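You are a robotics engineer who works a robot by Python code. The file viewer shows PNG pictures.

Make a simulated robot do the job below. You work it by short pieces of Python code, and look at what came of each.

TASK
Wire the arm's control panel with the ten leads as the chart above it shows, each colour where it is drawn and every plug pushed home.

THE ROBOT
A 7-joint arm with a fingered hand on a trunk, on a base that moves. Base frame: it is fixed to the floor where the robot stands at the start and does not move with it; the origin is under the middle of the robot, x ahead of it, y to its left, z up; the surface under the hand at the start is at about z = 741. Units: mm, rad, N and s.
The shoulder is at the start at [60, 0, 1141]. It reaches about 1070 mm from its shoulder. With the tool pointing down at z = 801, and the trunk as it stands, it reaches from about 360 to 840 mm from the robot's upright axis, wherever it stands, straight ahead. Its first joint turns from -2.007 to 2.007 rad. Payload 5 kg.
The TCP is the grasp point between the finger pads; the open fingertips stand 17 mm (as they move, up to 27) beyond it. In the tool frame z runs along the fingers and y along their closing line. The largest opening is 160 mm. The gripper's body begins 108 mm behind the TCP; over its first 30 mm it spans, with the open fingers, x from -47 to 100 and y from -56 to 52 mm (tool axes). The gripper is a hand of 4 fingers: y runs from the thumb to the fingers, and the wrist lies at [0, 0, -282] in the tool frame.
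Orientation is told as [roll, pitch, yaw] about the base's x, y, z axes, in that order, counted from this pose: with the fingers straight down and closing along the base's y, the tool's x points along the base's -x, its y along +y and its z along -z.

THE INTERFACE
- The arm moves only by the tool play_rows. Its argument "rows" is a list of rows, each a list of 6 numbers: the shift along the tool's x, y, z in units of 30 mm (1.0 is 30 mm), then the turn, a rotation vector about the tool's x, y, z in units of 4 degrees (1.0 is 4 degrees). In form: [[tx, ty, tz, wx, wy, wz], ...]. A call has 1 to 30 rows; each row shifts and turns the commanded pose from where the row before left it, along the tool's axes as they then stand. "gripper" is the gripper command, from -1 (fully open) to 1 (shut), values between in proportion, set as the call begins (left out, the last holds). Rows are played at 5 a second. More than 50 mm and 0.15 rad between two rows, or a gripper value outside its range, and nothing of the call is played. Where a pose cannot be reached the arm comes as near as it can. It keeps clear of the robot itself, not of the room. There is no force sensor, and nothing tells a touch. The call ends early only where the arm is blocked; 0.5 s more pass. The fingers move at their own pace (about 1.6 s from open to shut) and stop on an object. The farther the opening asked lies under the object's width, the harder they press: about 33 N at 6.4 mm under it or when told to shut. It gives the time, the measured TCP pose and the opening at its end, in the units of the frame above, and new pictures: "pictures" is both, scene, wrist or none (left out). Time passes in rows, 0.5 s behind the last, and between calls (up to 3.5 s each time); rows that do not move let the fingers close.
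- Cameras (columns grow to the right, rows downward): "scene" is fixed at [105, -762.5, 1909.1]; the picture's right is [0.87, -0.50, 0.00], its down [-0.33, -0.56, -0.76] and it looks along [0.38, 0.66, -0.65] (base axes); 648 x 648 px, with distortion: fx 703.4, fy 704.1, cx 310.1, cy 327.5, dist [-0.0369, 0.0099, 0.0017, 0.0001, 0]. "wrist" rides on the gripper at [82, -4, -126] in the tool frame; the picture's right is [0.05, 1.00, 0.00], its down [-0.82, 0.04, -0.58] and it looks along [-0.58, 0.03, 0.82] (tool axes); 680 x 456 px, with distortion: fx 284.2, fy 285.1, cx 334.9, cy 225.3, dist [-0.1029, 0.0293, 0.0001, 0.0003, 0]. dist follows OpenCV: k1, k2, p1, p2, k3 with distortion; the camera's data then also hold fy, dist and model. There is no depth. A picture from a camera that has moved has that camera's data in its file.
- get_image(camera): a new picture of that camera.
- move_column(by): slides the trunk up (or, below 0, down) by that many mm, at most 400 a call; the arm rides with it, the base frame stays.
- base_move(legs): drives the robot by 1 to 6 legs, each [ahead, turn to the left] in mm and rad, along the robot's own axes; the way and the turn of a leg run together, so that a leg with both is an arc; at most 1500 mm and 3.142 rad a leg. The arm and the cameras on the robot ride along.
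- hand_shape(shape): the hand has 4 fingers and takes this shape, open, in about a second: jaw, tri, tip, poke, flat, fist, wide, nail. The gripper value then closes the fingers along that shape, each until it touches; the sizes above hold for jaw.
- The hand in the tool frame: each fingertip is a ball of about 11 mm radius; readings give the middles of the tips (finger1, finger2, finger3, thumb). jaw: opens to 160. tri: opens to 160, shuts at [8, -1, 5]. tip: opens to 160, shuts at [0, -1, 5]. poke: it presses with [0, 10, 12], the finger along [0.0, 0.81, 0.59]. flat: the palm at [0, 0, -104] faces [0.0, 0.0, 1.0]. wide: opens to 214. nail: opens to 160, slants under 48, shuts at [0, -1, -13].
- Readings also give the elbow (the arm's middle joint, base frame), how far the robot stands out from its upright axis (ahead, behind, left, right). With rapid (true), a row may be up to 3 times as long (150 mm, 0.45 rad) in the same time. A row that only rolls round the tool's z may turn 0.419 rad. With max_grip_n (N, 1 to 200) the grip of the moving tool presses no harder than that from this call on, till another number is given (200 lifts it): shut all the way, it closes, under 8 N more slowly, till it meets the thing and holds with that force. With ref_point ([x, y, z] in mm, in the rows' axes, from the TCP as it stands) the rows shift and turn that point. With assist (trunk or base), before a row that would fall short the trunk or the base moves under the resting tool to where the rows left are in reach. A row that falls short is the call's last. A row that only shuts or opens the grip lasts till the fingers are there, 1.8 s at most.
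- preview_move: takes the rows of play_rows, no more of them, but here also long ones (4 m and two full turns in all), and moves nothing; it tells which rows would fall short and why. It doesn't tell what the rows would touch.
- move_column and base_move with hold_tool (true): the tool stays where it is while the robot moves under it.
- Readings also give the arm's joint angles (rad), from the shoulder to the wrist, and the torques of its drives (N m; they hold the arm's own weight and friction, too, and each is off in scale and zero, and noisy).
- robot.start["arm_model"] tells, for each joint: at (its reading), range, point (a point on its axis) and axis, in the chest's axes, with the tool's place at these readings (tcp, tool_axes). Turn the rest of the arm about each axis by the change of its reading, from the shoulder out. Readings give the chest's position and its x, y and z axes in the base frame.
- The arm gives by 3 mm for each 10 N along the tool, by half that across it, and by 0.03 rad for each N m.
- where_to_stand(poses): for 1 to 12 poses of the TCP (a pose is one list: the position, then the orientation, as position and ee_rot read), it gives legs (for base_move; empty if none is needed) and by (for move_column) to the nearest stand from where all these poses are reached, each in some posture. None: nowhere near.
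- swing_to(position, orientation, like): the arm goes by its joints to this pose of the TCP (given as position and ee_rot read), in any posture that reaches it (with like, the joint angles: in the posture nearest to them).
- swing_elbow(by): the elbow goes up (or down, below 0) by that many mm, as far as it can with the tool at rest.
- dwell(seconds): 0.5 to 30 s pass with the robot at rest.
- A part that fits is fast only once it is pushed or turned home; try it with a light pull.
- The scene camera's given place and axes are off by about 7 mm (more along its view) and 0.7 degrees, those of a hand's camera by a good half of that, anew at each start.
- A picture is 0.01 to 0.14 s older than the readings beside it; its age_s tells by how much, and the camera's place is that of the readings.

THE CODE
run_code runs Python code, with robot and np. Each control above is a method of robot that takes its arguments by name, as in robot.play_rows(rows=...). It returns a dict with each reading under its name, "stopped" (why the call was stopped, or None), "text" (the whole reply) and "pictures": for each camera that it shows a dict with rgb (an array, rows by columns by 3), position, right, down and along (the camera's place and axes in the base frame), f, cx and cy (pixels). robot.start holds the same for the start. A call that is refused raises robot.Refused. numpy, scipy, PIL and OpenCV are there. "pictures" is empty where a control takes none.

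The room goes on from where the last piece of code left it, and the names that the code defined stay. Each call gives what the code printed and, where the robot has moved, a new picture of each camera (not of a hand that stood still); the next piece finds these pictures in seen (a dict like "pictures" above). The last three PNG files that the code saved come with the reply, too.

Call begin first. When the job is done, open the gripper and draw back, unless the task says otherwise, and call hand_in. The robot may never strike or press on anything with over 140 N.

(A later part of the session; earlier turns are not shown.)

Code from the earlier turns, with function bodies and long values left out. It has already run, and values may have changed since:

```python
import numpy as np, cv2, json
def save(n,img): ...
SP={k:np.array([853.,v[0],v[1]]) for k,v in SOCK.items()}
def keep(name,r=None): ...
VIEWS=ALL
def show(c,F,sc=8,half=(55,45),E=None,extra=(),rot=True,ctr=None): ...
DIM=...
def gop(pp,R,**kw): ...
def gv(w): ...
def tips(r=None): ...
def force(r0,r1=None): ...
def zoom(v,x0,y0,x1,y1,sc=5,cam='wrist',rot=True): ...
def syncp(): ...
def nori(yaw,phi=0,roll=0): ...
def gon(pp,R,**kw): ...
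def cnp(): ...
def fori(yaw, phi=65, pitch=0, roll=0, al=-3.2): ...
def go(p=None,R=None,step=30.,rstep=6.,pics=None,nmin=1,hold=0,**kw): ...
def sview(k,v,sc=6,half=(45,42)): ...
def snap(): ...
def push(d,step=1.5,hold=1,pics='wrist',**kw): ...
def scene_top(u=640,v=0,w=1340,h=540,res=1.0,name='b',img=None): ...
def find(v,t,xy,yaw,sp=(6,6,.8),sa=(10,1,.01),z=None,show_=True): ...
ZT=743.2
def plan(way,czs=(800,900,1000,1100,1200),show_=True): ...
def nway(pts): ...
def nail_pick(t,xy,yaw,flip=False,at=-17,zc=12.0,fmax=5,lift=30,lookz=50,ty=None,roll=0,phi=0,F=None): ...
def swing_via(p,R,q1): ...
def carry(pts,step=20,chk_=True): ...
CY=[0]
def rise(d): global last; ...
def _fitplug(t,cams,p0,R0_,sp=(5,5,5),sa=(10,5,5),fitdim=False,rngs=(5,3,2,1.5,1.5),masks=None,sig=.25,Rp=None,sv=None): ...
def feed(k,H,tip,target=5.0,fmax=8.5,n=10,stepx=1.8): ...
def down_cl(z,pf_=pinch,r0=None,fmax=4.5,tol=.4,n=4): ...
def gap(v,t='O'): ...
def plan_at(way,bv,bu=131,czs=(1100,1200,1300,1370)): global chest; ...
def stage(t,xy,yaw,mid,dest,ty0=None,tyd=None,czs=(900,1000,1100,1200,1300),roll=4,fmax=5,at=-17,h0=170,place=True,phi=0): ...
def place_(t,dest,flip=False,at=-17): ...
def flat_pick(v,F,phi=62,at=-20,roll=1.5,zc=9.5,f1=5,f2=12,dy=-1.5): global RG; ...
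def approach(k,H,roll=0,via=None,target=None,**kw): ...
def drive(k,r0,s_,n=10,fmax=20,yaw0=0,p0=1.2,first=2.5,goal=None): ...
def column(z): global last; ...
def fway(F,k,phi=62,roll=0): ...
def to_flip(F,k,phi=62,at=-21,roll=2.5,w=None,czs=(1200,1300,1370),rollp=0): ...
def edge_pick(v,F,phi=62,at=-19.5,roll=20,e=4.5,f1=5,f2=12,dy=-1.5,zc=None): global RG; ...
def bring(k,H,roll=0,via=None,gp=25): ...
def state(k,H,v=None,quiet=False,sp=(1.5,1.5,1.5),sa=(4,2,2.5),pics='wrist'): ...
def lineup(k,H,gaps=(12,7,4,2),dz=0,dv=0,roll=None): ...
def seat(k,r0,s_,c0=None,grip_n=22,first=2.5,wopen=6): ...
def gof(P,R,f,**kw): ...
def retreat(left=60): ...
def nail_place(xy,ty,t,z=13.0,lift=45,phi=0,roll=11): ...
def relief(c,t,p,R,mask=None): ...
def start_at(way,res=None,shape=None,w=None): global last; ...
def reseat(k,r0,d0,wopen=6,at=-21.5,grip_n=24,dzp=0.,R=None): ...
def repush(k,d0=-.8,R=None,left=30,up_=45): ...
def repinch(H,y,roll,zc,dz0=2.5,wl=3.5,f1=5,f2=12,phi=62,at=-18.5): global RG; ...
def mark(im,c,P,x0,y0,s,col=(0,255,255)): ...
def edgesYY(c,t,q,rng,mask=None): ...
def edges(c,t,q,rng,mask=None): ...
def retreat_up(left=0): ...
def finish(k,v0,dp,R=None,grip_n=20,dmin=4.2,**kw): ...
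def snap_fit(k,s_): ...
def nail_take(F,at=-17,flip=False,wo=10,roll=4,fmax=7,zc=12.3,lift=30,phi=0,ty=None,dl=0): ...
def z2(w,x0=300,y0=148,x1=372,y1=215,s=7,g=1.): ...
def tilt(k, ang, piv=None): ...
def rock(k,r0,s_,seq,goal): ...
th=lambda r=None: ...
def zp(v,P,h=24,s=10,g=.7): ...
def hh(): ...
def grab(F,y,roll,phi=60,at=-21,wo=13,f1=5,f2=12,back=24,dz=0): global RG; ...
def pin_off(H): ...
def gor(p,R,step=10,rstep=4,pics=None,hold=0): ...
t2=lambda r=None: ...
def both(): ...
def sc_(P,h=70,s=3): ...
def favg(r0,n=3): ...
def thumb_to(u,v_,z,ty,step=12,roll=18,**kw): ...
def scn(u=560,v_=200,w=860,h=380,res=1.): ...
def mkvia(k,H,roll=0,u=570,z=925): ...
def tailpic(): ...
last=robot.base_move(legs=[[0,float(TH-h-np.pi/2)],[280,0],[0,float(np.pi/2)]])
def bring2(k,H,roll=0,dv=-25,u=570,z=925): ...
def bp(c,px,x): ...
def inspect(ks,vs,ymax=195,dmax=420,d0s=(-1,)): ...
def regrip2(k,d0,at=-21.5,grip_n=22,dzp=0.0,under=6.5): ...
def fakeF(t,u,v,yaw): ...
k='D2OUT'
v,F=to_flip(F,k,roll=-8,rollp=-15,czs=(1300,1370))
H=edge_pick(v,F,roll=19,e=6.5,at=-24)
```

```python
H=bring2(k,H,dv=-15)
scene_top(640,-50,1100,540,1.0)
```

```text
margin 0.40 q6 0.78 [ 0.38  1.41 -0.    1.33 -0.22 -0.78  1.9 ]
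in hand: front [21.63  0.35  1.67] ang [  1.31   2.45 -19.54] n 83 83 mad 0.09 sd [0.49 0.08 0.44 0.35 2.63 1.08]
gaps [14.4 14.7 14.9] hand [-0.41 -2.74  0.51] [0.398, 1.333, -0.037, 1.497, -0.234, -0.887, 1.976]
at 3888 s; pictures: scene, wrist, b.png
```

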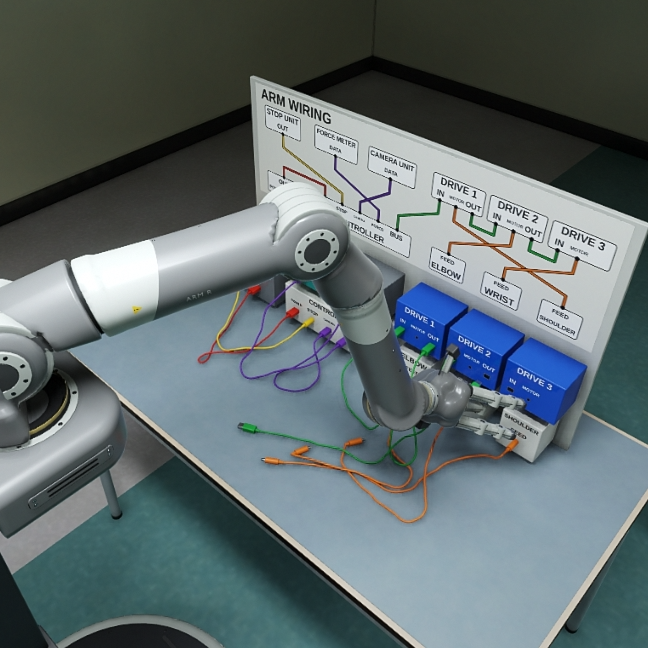

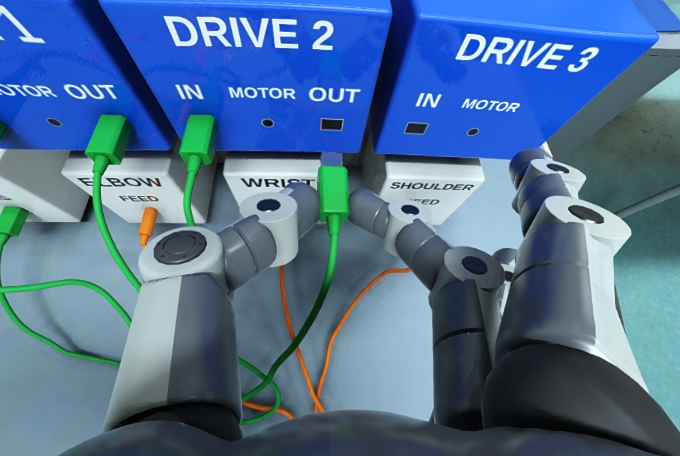

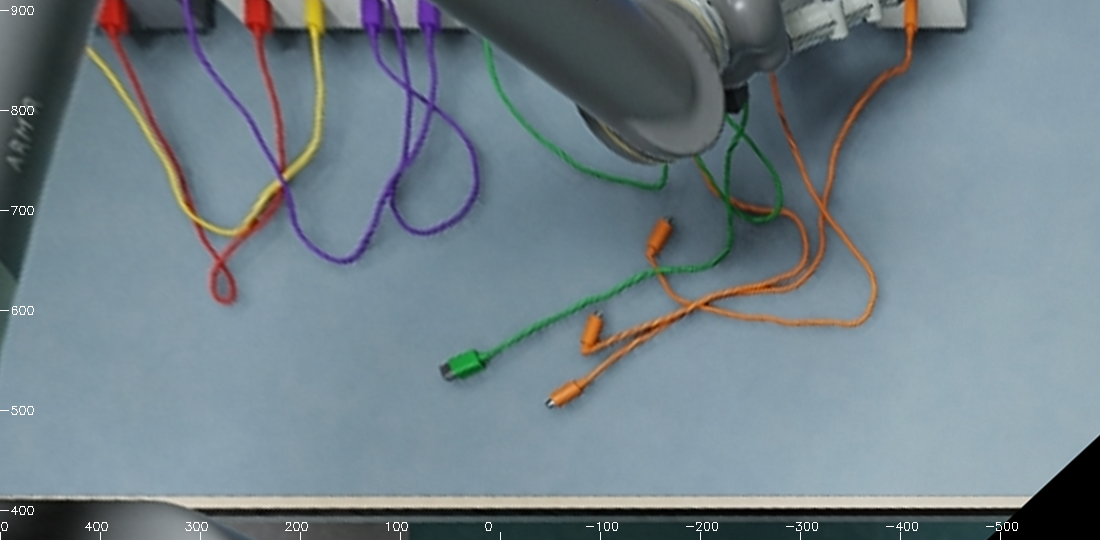

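```python
v0,H1,tip,Rw=lineup(k,H)
print('f1clear %.1f'%(SP[k][0]-tips()[0,0]-11),'gap %.1f'%gap(v0,'G'))
assert abs(tip[1])<1 and abs(tip[2])<1.3
dp,f0=feed(k,H1,tip,target=7.5,fmax=9,n=12)
```

```text
tip [-25.61   0.13   2.21] ang [ 0.18  0.29 -1.4 ] | hand [21.17  0.65  2.21] [  1.6    2.85 -20.82] inl 80 4 marks 20
tip [-3.93 -0.4   0.36] ang [-0.27  0.38  0.82] | hand [21.    0.82  2.42] [  1.67   2.71 -20.06] inl 79 4 marks 14
tip [-1.7   0.32 -0.12] ang [-0.2   0.31  0.62] | hand [21.14  0.76  2.24] [  1.71   2.63 -20.27] inl 80 4 marks 14
f1clear 16.4 gap 14.8
F, Fv, depth, v, z, yaw, pitch, open, f1clear
[[ -1.1   0.2  -0.5   0.2  -0.1  -0.2   0.4  12.9  16. ]
 [  0.2  -0.5   1.2  -0.2   0.9  -0.5   0.4  13.   13.9]
 [ -2.6   0.1   1.8  -0.4   0.7  -0.7   0.4  12.9  12.9]
 [ -4.3   0.5   1.8  -0.2   0.6  -0.9   0.   13.6  10.5]
 [ -7.3   0.4   1.8  -0.3   0.4  -1.1   0.1  13.6  10.2]
 [-11.5   1.4   1.8  -0.2   0.6  -1.2  -0.   14.    9.2]]
at 3896 s; pictures: scene, wrist, a.png, b.png
```

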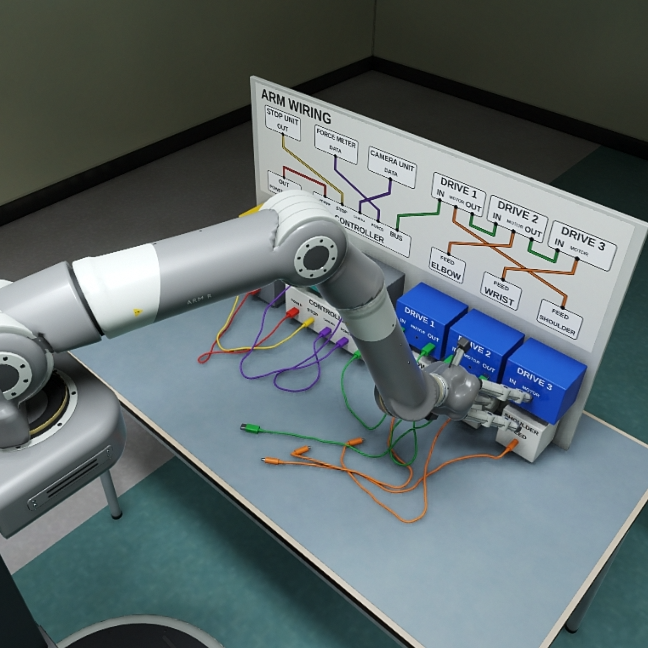

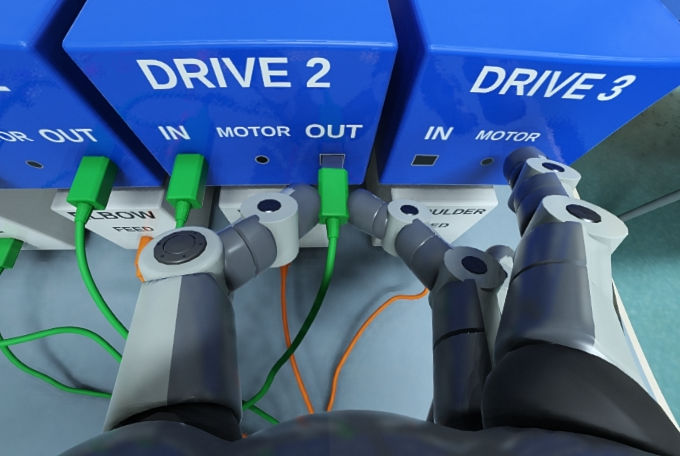

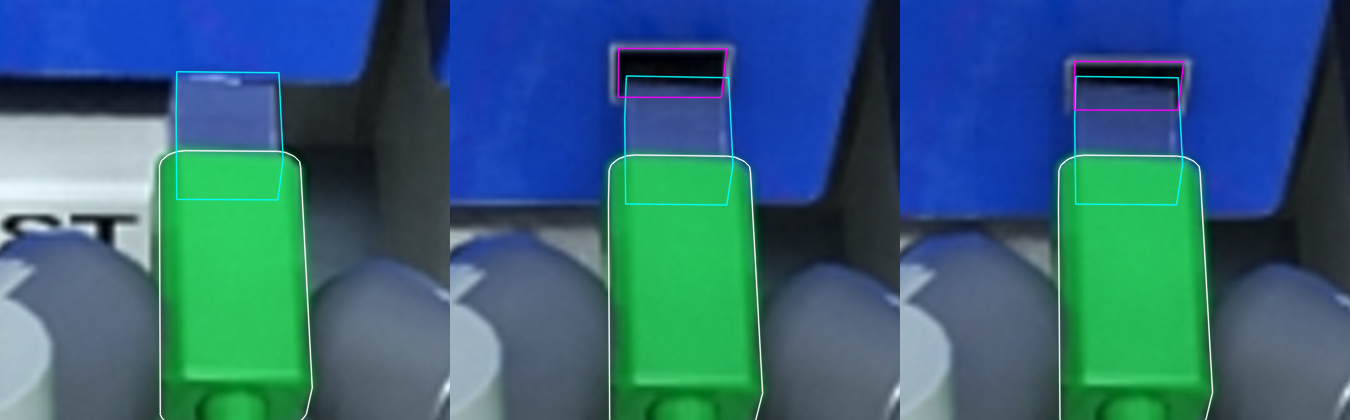

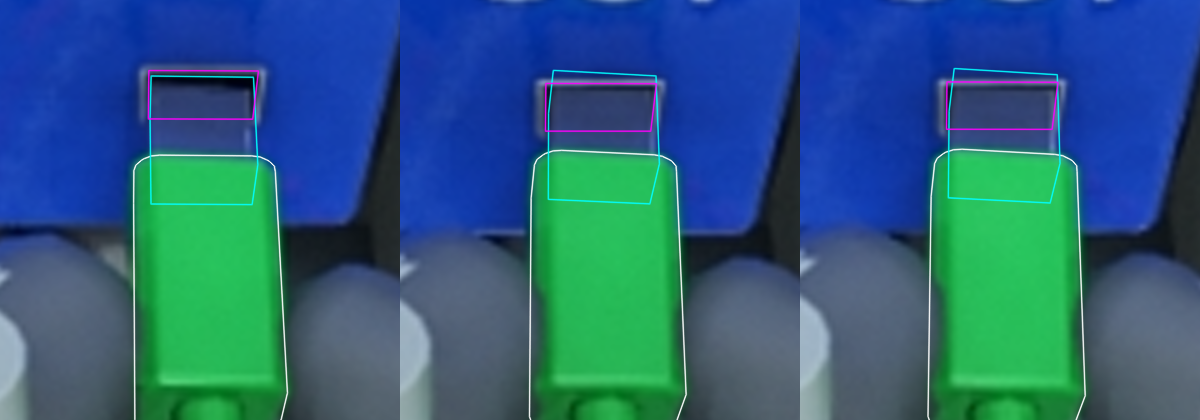

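```python
va=VIEWS[-1]
v,H2,tip,Rw=state(k,H1,va)
vb=push(-8.5,step=3,hold=2);vb,H3,tip,Rw=state(k,H2,vb);print(force(v0['r']))
save('a',np.hstack([zoom(w,305,140,360,190,11,rot=False) for w in (va,vb)]))
```

```text
tip [ 1.54 -0.18  0.42] ang [-1.19  0.07  3.78] | hand [18.91  1.17  3.09] [  0.84   3.2  -17.09] inl 78 4 marks 12
tip [-0.16  0.04  0.08] ang [-0.39 -0.02  2.49] | hand [20.39  1.1   2.87] [  1.5    2.57 -18.41] inl 82 4 marks 13
[ 0.46  0.19 -0.46]
at 3898 s; pictures: scene, wrist, a.png
```

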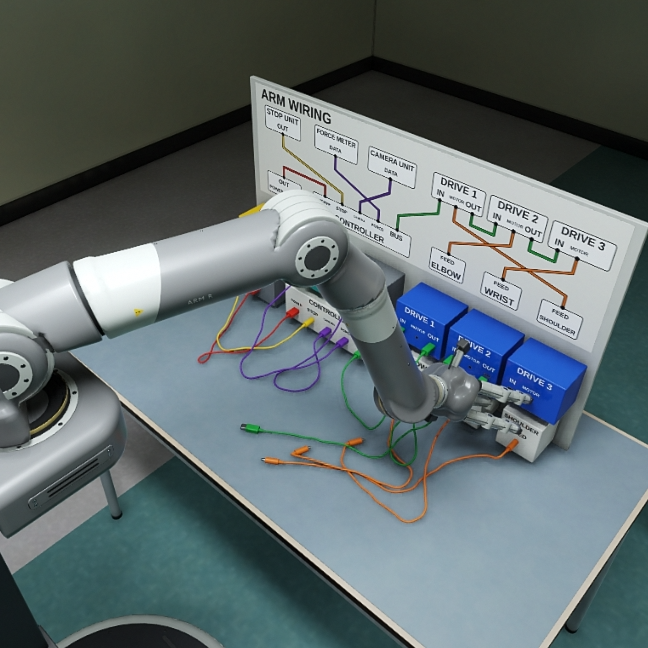

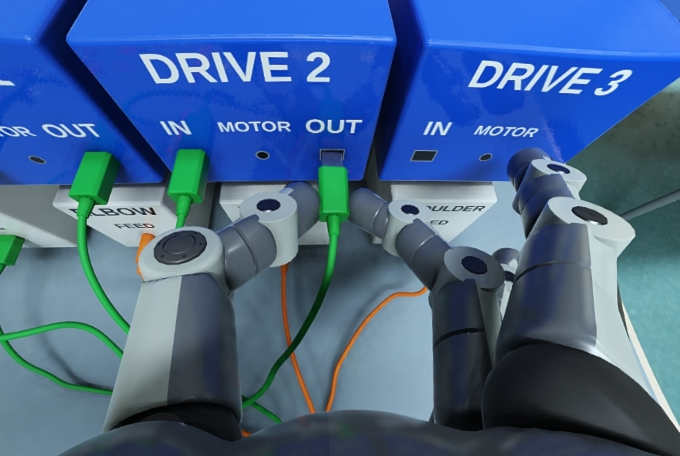

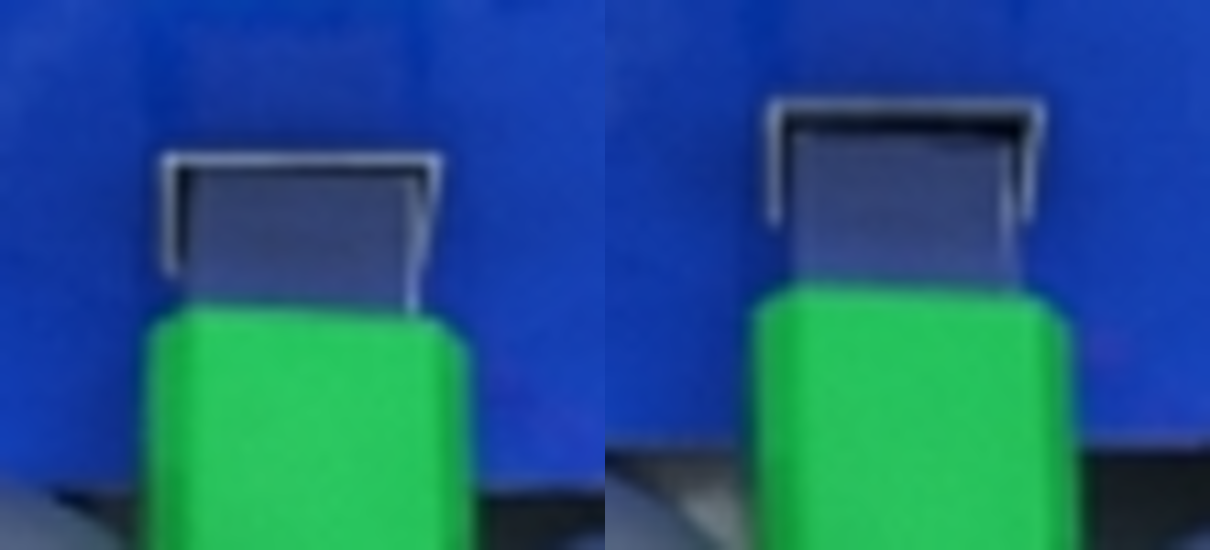

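```python
push(-5,step=3,hold=1,pics=None);syncp()
v0,H1,tip,Rw=lineup(k,H3,gaps=(6,5.5,3,1.2),dz=.6)
tip2=tip-[0,0,.6]
dp,f0=feed(k,H1,tip2,target=7.5,fmax=8,n=12)
```

```text
tip [-4.57 -0.26  0.95] ang [-0.52  0.13  1.19] | hand [20.42  1.03  2.92] [  1.41   2.71 -19.67] inl 83 4 marks 14
tip [-2.92  0.28  0.87] ang [-0.16 -0.11 -0.58] | hand [20.36  1.04  3.08] [  1.32   2.92 -20.43] inl 80 4 marks 14
tip [-1.35  0.36  0.33] ang [-0.05 -0.22 -0.26] | hand [20.36  1.06  3.03] [  1.39   2.85 -20.13] inl 82 4 marks 12
F, Fv, depth, v, z, yaw, pitch, open, f1clear
[[-1.7  0.6 -0.2 -0.4  0.2 -0.  -0.2 12.6 13. ]
 [-1.4 -0.2  1.1 -0.3  0.  -0.2 -0.1 12.7 10.4]
 [-2.5 -0.   1.8 -0.3  0.7 -0.5 -0.1 13.2 12.5]
 [-5.1  0.6  2.5 -0.3  0.3 -0.5 -0.1 13.1  8. ]
 [-6.4  1.   4.3 -0.1  0.5  0.3 -0.6 13.1  6.1]
 [-6.6  0.5  5.3 -0.1  0.4  0.1 -0.4 13.2  5.4]
 [-9.1  1.1  5.4 -0.2  0.3 -0.3 -0.3 13.2  5. ]]
at 3907 s; pictures: scene, wrist, a.png, b.png
```

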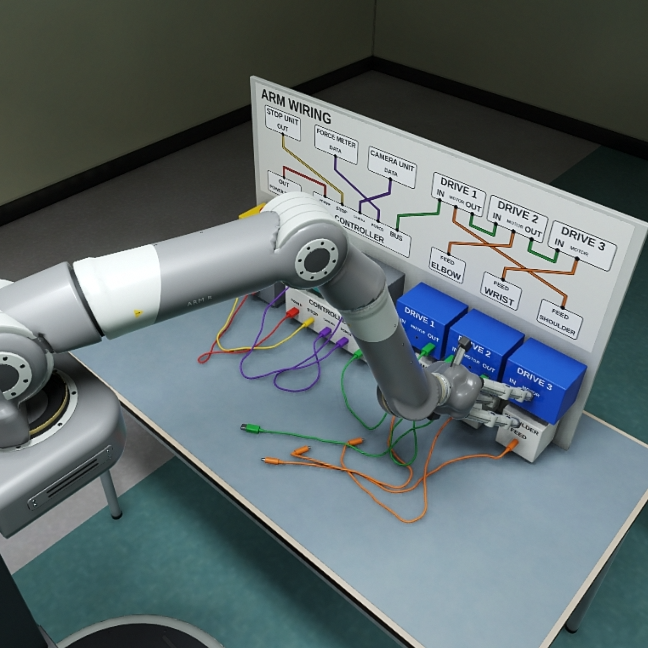

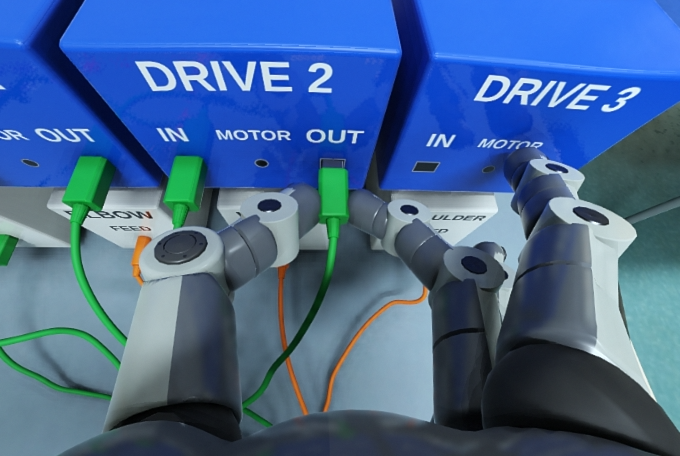

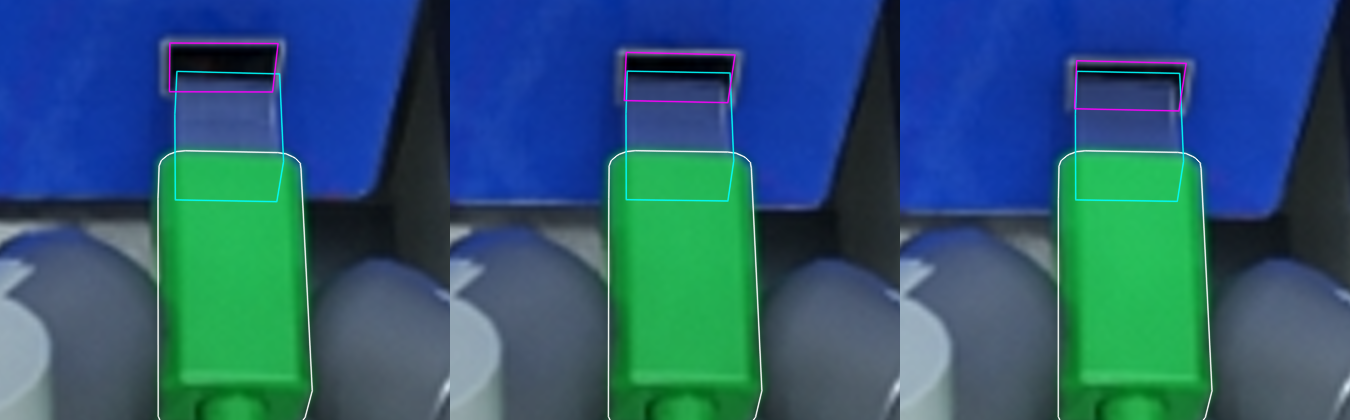

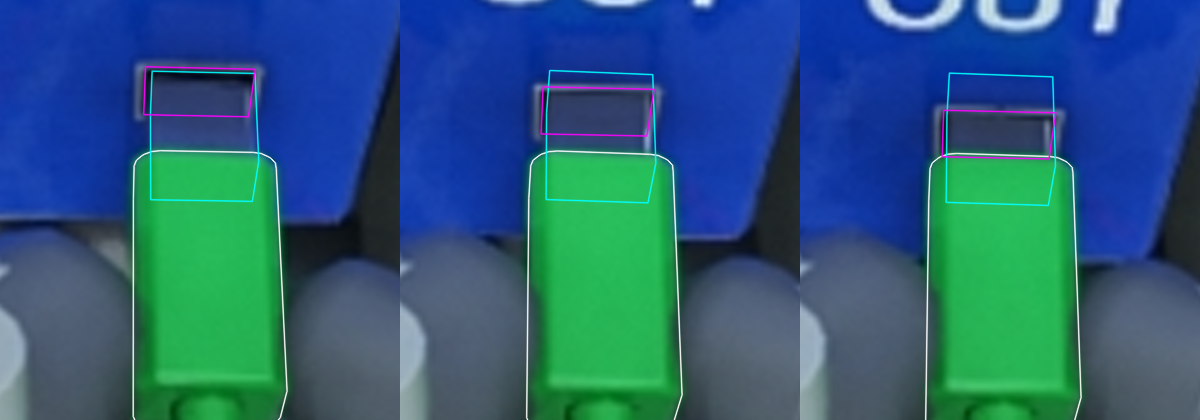

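```python
r0=v0['r'];s_=dp-12
push(0,hold=2,pics=None,gripper=1.,max_grip_n=20)
for i in range(6):
    v,f,s_=drive(k,r0,s_,first=2.0,n=1)
    fc=SP[k][0]-tips()[0,0]-11;print('f1clear %.1f'%fc)
    if s_>-3.5 or -f[0]>17 or fc<1.2: break
save('c',sview(k,v,6))
```

```text
F(3) seat yaw pitch pinch inl
[[ -8.2   0.8   0.7  -5.7   0.2  -0.3 -24.5  74. ]]
f1clear 3.1
F(3) seat yaw pitch pinch inl
[[-10.3   0.6   1.2  -5.3   0.1  -0.5 -24.   76. ]]
f1clear 2.8
F(3) seat yaw pitch pinch inl
[[-15.1   1.5   3.3  -4.5   0.3  -0.3 -23.   74. ]]
f1clear 1.9
F(3) seat yaw pitch pinch inl
[[ -9.3   0.2   0.7  -0.5   0.4  -0.5 -19.1  75. ]]
f1clear -0.0
at 3910 s; pictures: scene, wrist, c.png
```

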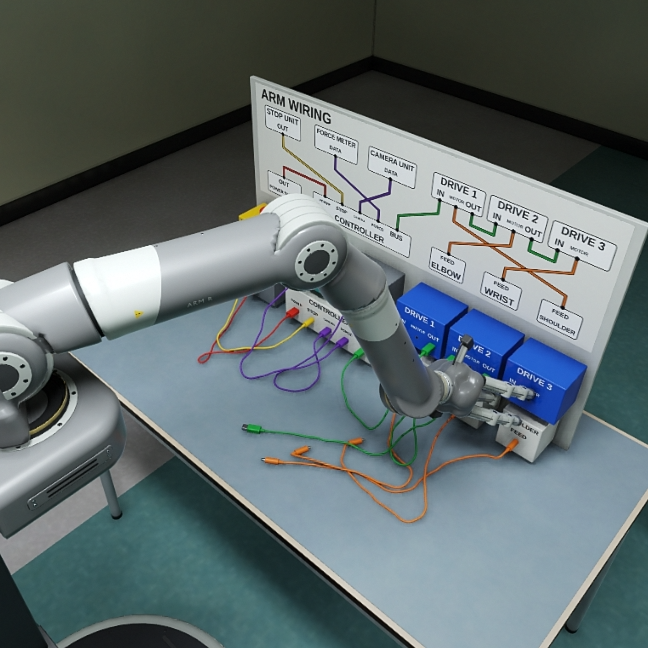

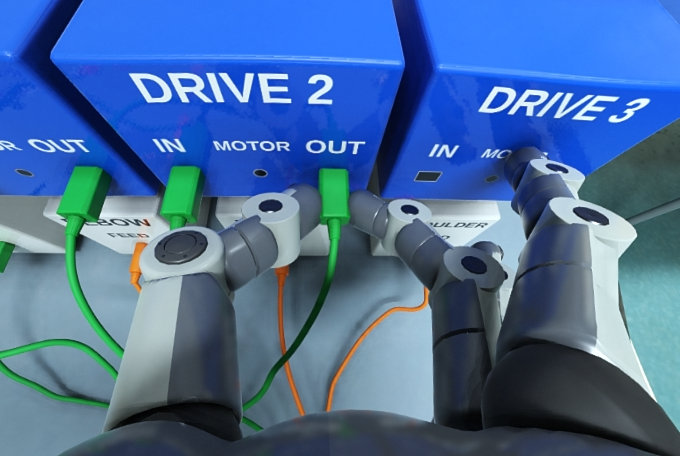

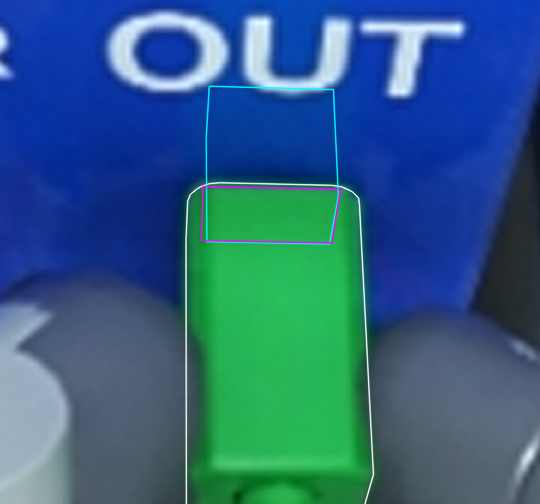

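```python
r1,c0=reseat(k,r0,-.5,wopen=6,at=-23,R=fori(-3.5,62,roll=0))
```

```text
D2OUT seat [ 0.01 -0.32  0.12] ang [-0.46  1.04 -0.2 ] inl 144 marks 11 | pinch [-20.57   0.14  -1.43]
F(3) seat yaw pitch pinch inl
[[ -5.7   1.7   1.5  -0.1   0.2   1.  -21.3  76. ]
 [-12.7   2.5   2.9  -0.1   0.    0.8 -20.8  73. ]
 [-18.6   3.5   4.9   0.   -0.    1.3 -20.1  76. ]
 [-24.2   4.4   6.5  -0.1   0.1   0.5 -19.5  77. ]]
f1clear 11.7 gap 13.5
eased [-2.02  1.97  1.59]
D2OUT seat [ 0.13 -0.45  0.11] ang [-0.14  0.93 -0.12] inl 102 marks 11 | pinch [-24.79   0.61  -0.95]
at 3926 s; pictures: scene, wrist, c.png
```

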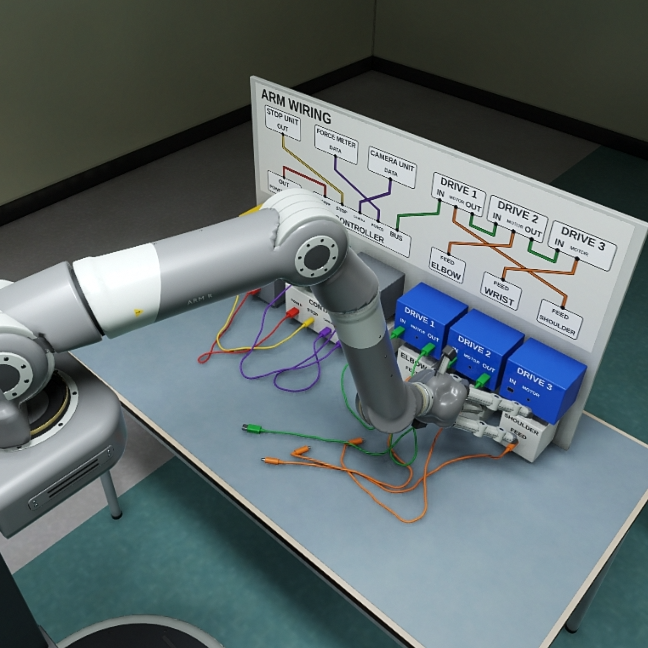

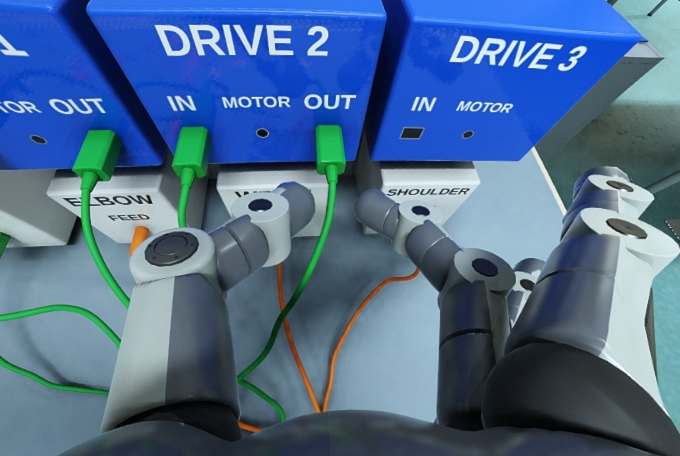

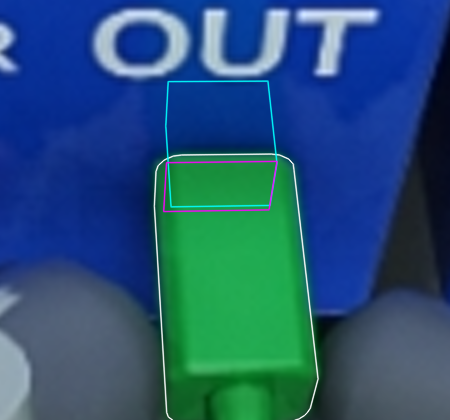

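```python
retreat_up();va=snap()
gop([620,-150,1050],fori(0,35),step=20);vb=snap()
scene_top(640,-130,800,540,1.5)
out,ims=inspect(['D1IN','D1OUT','D2IN','D2OUT','ELB','WRI','SHO'],[va,vb])
```

```text
locate: too few marks
D1IN seat [ 0.43 -0.03 -0.04] ang [-0.4  -0.01  1.63] views 1 inl 102 / 102 sd 0.32
D1OUT seat [0.12 0.03 0.21] ang [-0.26  0.52  0.22] views 1 inl 92 / 97 sd 0.40
D2IN seat [0.3  0.34 0.04] ang [0.4  0.23 1.41] views 1 inl 69 / 92 sd 0.43
D2OUT seat [ 0.05 -0.3   0.11] ang [0.14 0.39 1.06] views 1 inl 90 / 90 sd 0.45
ELB not seen
WRI seat [-0.52  0.28  0.01] ang [-0.21 -0.94  0.05] views 1 inl 56 / 56 sd 0.43
SHO seat [-0.75  0.19 -0.07] ang [-1.85 -0.6  -0.01] views 1 inl 55 / 55 sd 0.43
at 3933 s; pictures: scene, wrist, b.png
```

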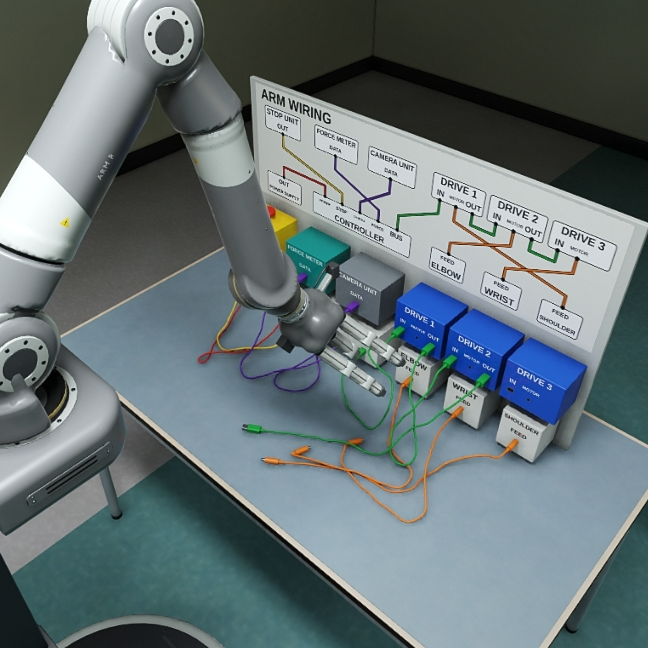

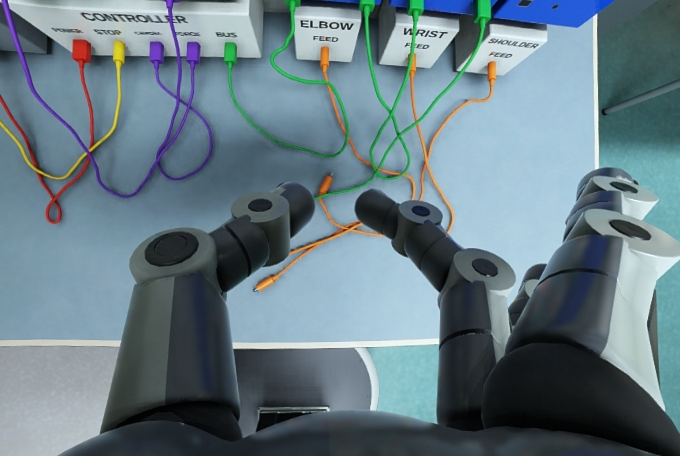

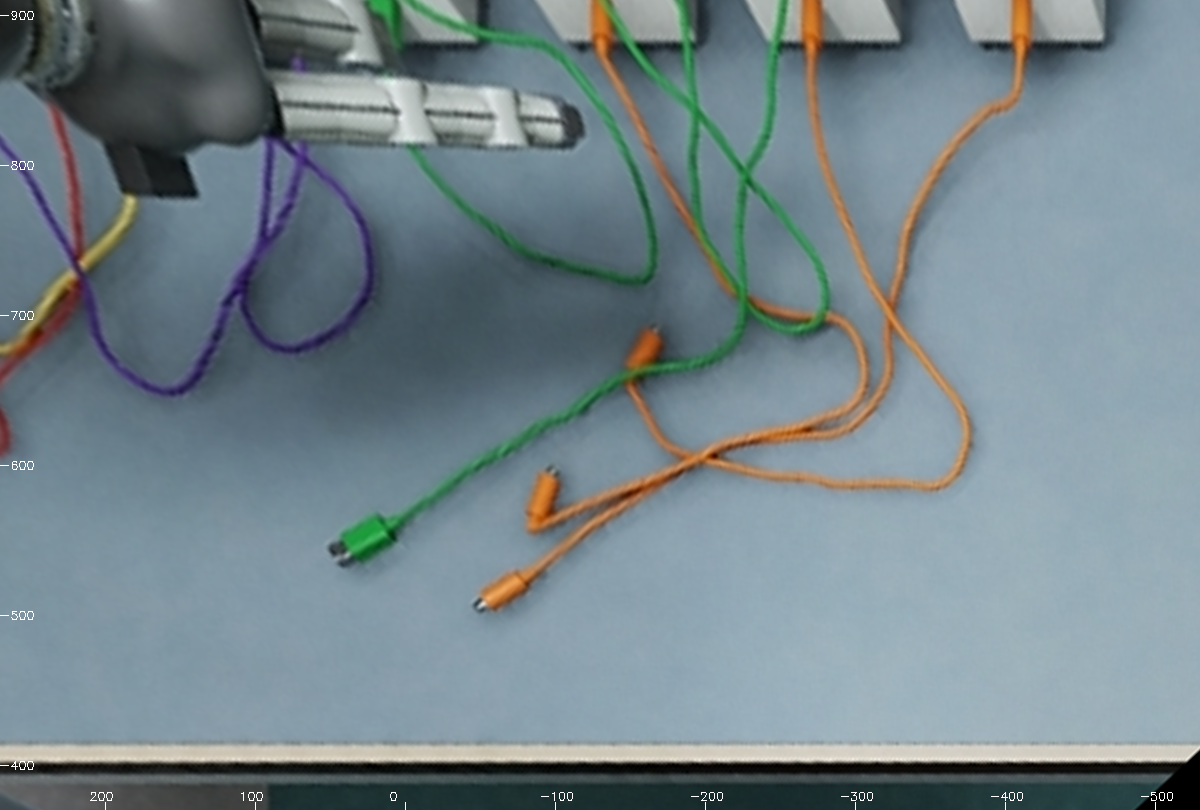

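```python
pts=[(553,24,170,120),(553,24,12,120),(530,-40,60,130),(470,-200,60,140),(437,-400,45,110),(437,-529,42,75),(425,-330,36,80),(419,-249,32,80)]
way=nway(pts);res=plan(way,(900,1000,1100))
start_at(way,res,'nail',DIM['G'][1]+12)
gon([553,24,ZT+50],nori(120),pics='both',hold=2,gripper=gv(DIM['G'][1]+12));v=keep('pre')
F=find(v,'G',(543,36),120)
save('a',show(v['cam'],F,6,E=F['E'][0]))
```

```text
plan cz 900 margin 0.31 q6min 0.96 [-0.23  0.17 -0.    1.74 -0.42  1.46  2.42] [ 0.44  0.06  0.    2.26 -0.25  0.96  2.61]
plan cz 1000 margin 0.24 q6min 0.62 [-0.23  0.26 -0.    1.9  -0.32  1.16  2.52] [ 0.44  0.28  0.    2.33 -0.16  0.62  2.7 ]
swing [-0.243, 0.162, -0.016, 1.742, -0.417, 1.468, 2.41] chest 896.1
G p [543.03  34.23 749.45] ang [120.18  -0.54   0.  ] dim [28.  15.7 12.1  2.8] n 126 126 mad 0.16 sd [0.14 0.21 0.41 0.18 0.94 0.01]
at 3950 s; pictures: scene, wrist, a.png
```

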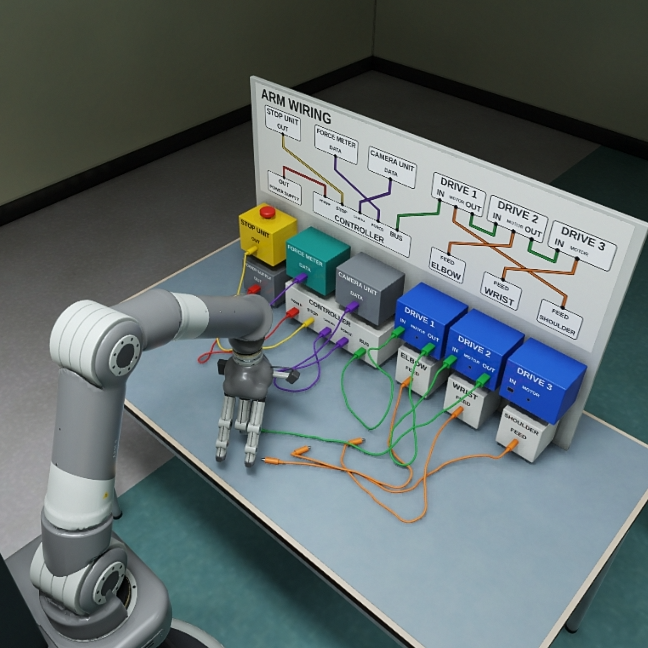

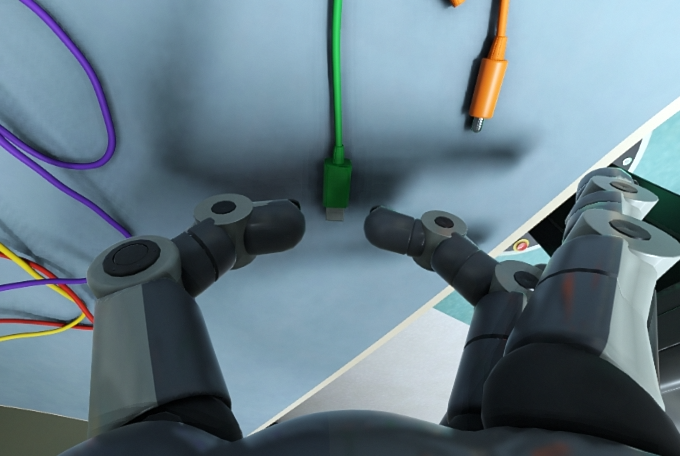

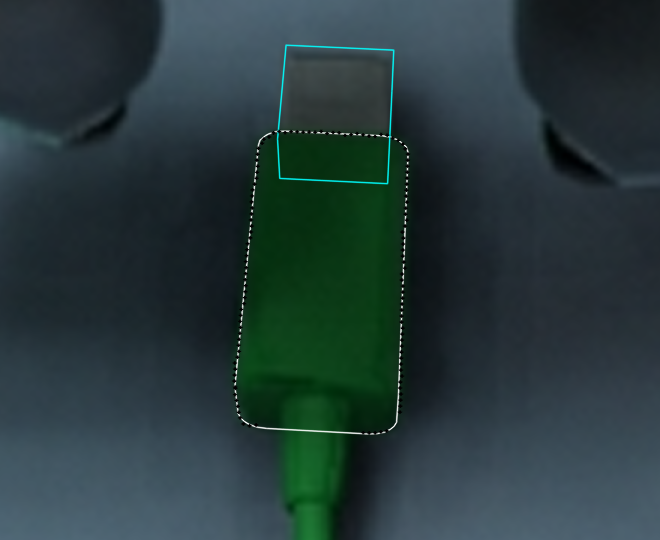

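```python
nail_take(F,at=-17,wo=9,roll=3.5,fmax=7,zc=10.8)
CY[0]=120.2
```

```text
down 11.2 [ 0.09 -0.04  1.92] tips [20.89 11.24 17.07 10.33]
shut 11.5
up 11.5
at 3958 s; pictures: scene, wrist, a.png
```

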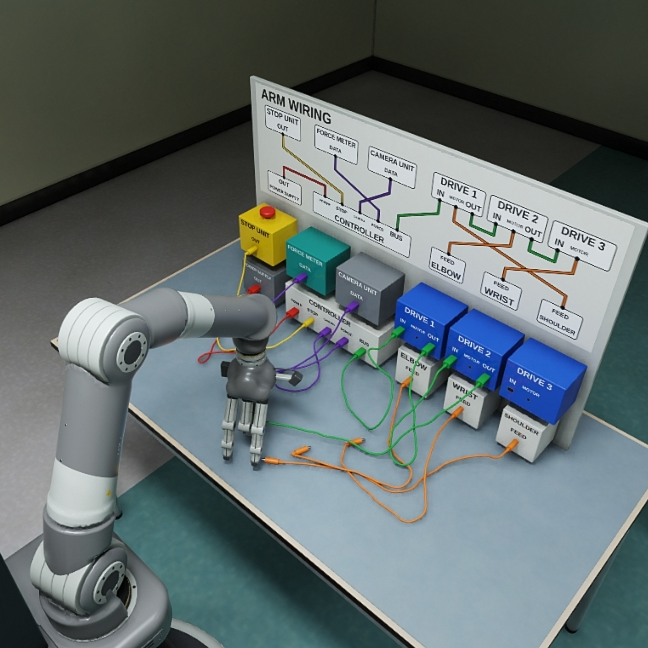

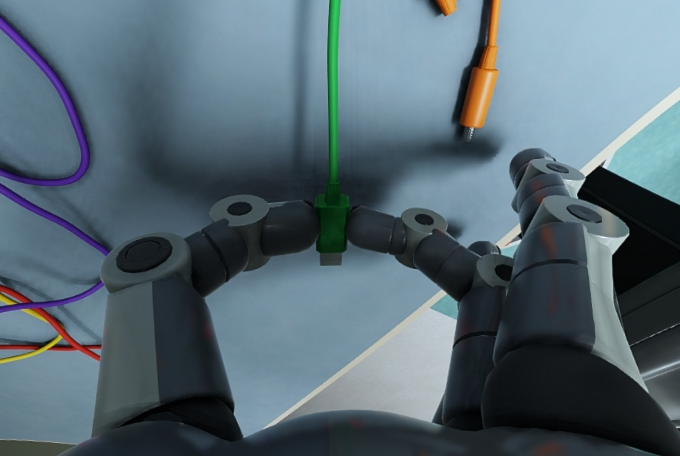

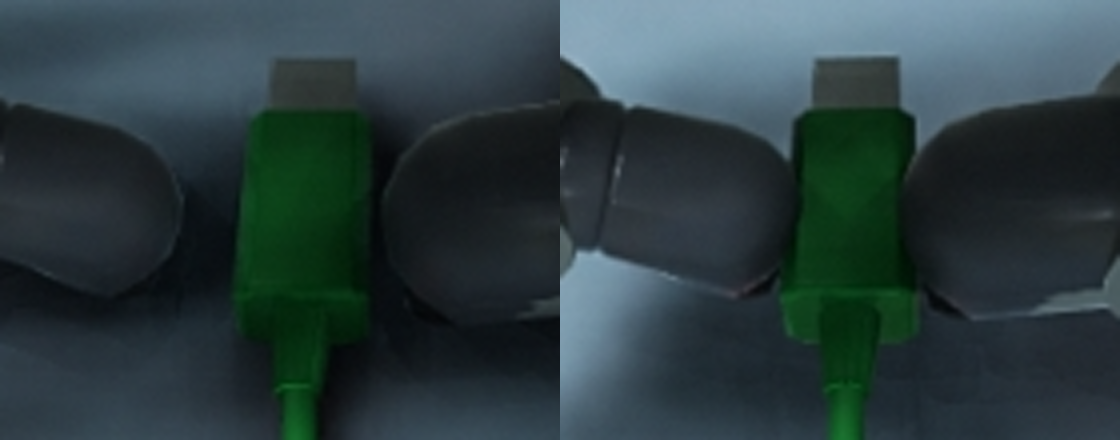

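```python
carry([None,(525,15,95,122),(462,-90,100,130),(432,-230,100,130),(430,-380,90,120),(437,-500,55,100)],step=14)
go(pics='both',hold=1)
scene_top(620,-330,640,520,1.5)
```

```text
margin 0.27 q6 1.09
carried [0.429, 0.468, -0.545, 1.686, -0.075, 1.248, 1.555] 11.5
at 3971 s; pictures: scene, wrist, b.png
```

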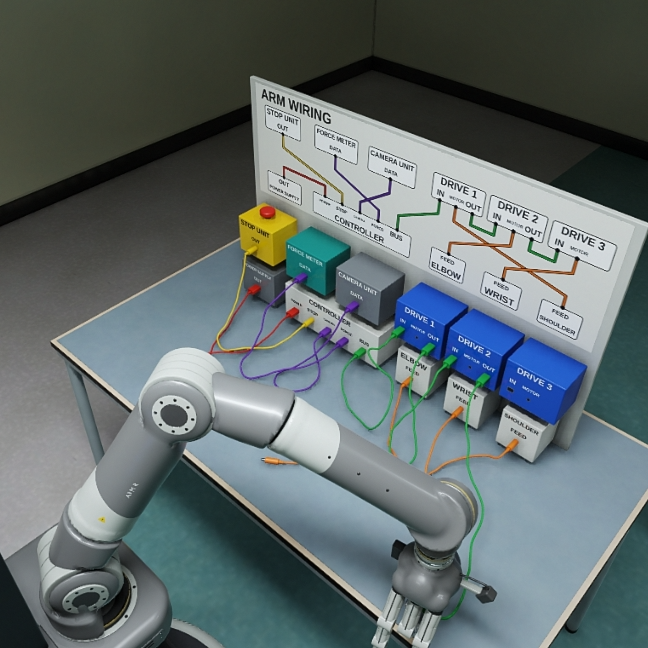

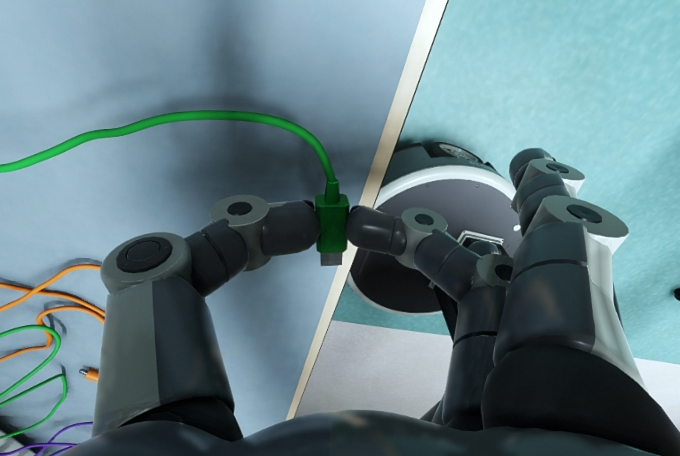

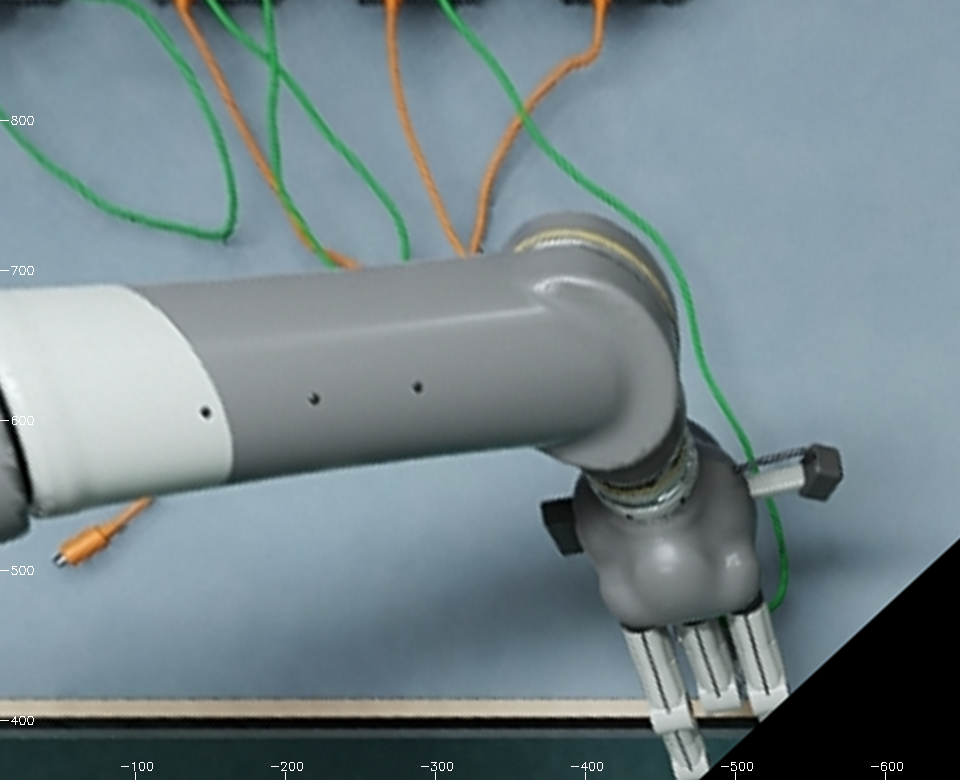

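```python
r0=last
carry([None,(437,-520,45,78)],step=8)
go(pics='both',hold=1);print(force(r0))
```

```text
margin 0.73 q6 1.21
carried [0.405, 0.539, -0.627, 1.639, -0.003, 1.269, 1.855] 11.5
[ 1.63 -0.59 -1.77]
at 3973 s; pictures: scene, wrist
```

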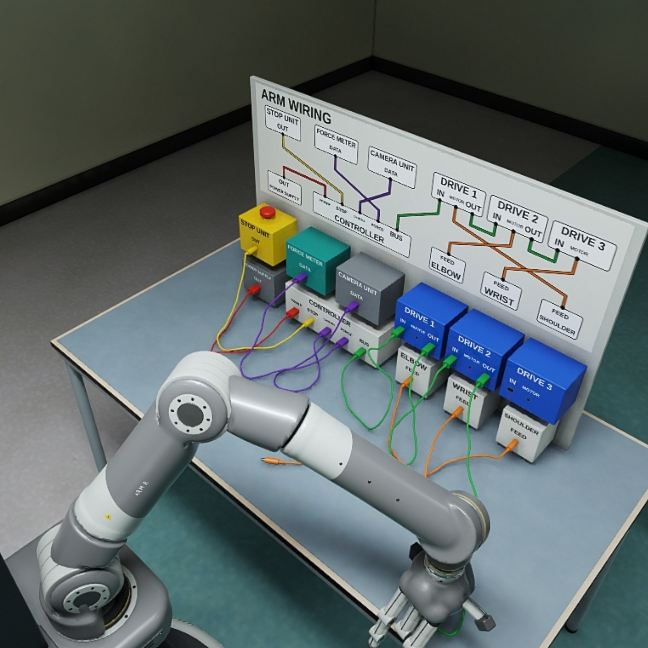

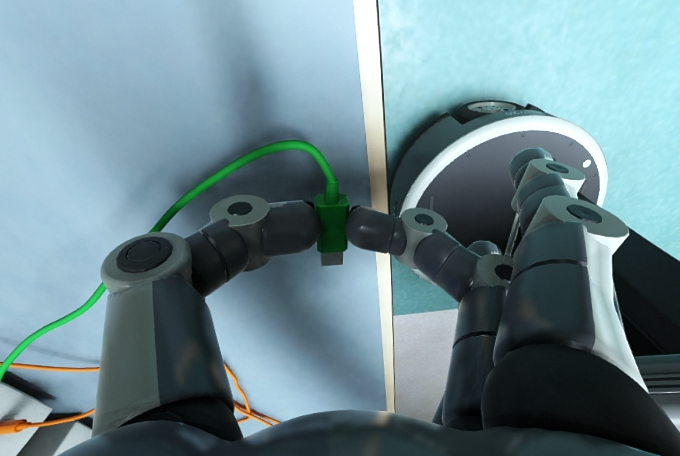

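```python
carry([None,(432,-400,36,80),(423,-262,32,80)],step=14)
go(pics='both',hold=1);save('a',VIEWS[-1]['wrist']['rgb'] if False else last['pictures']['wrist']['rgb'])
F=place_('G',(422,-256,82))
```

```text
margin 0.34 q6 0.97
carried [-0.101, 0.098, -0.59, 2.225, -0.188, 0.972, 2.508] 11.4
G p [ 411.57 -240.84  749.24] ang [117.2   -0.13   0.  ] dim [28.  15.7 12.1  2.8] n 121 121 mad 0.18 sd [0.09 0.26 0.42 0.23 0.92 0.01]
e0 15.1
at 3984 s; pictures: scene, wrist, a.png, b.png
```

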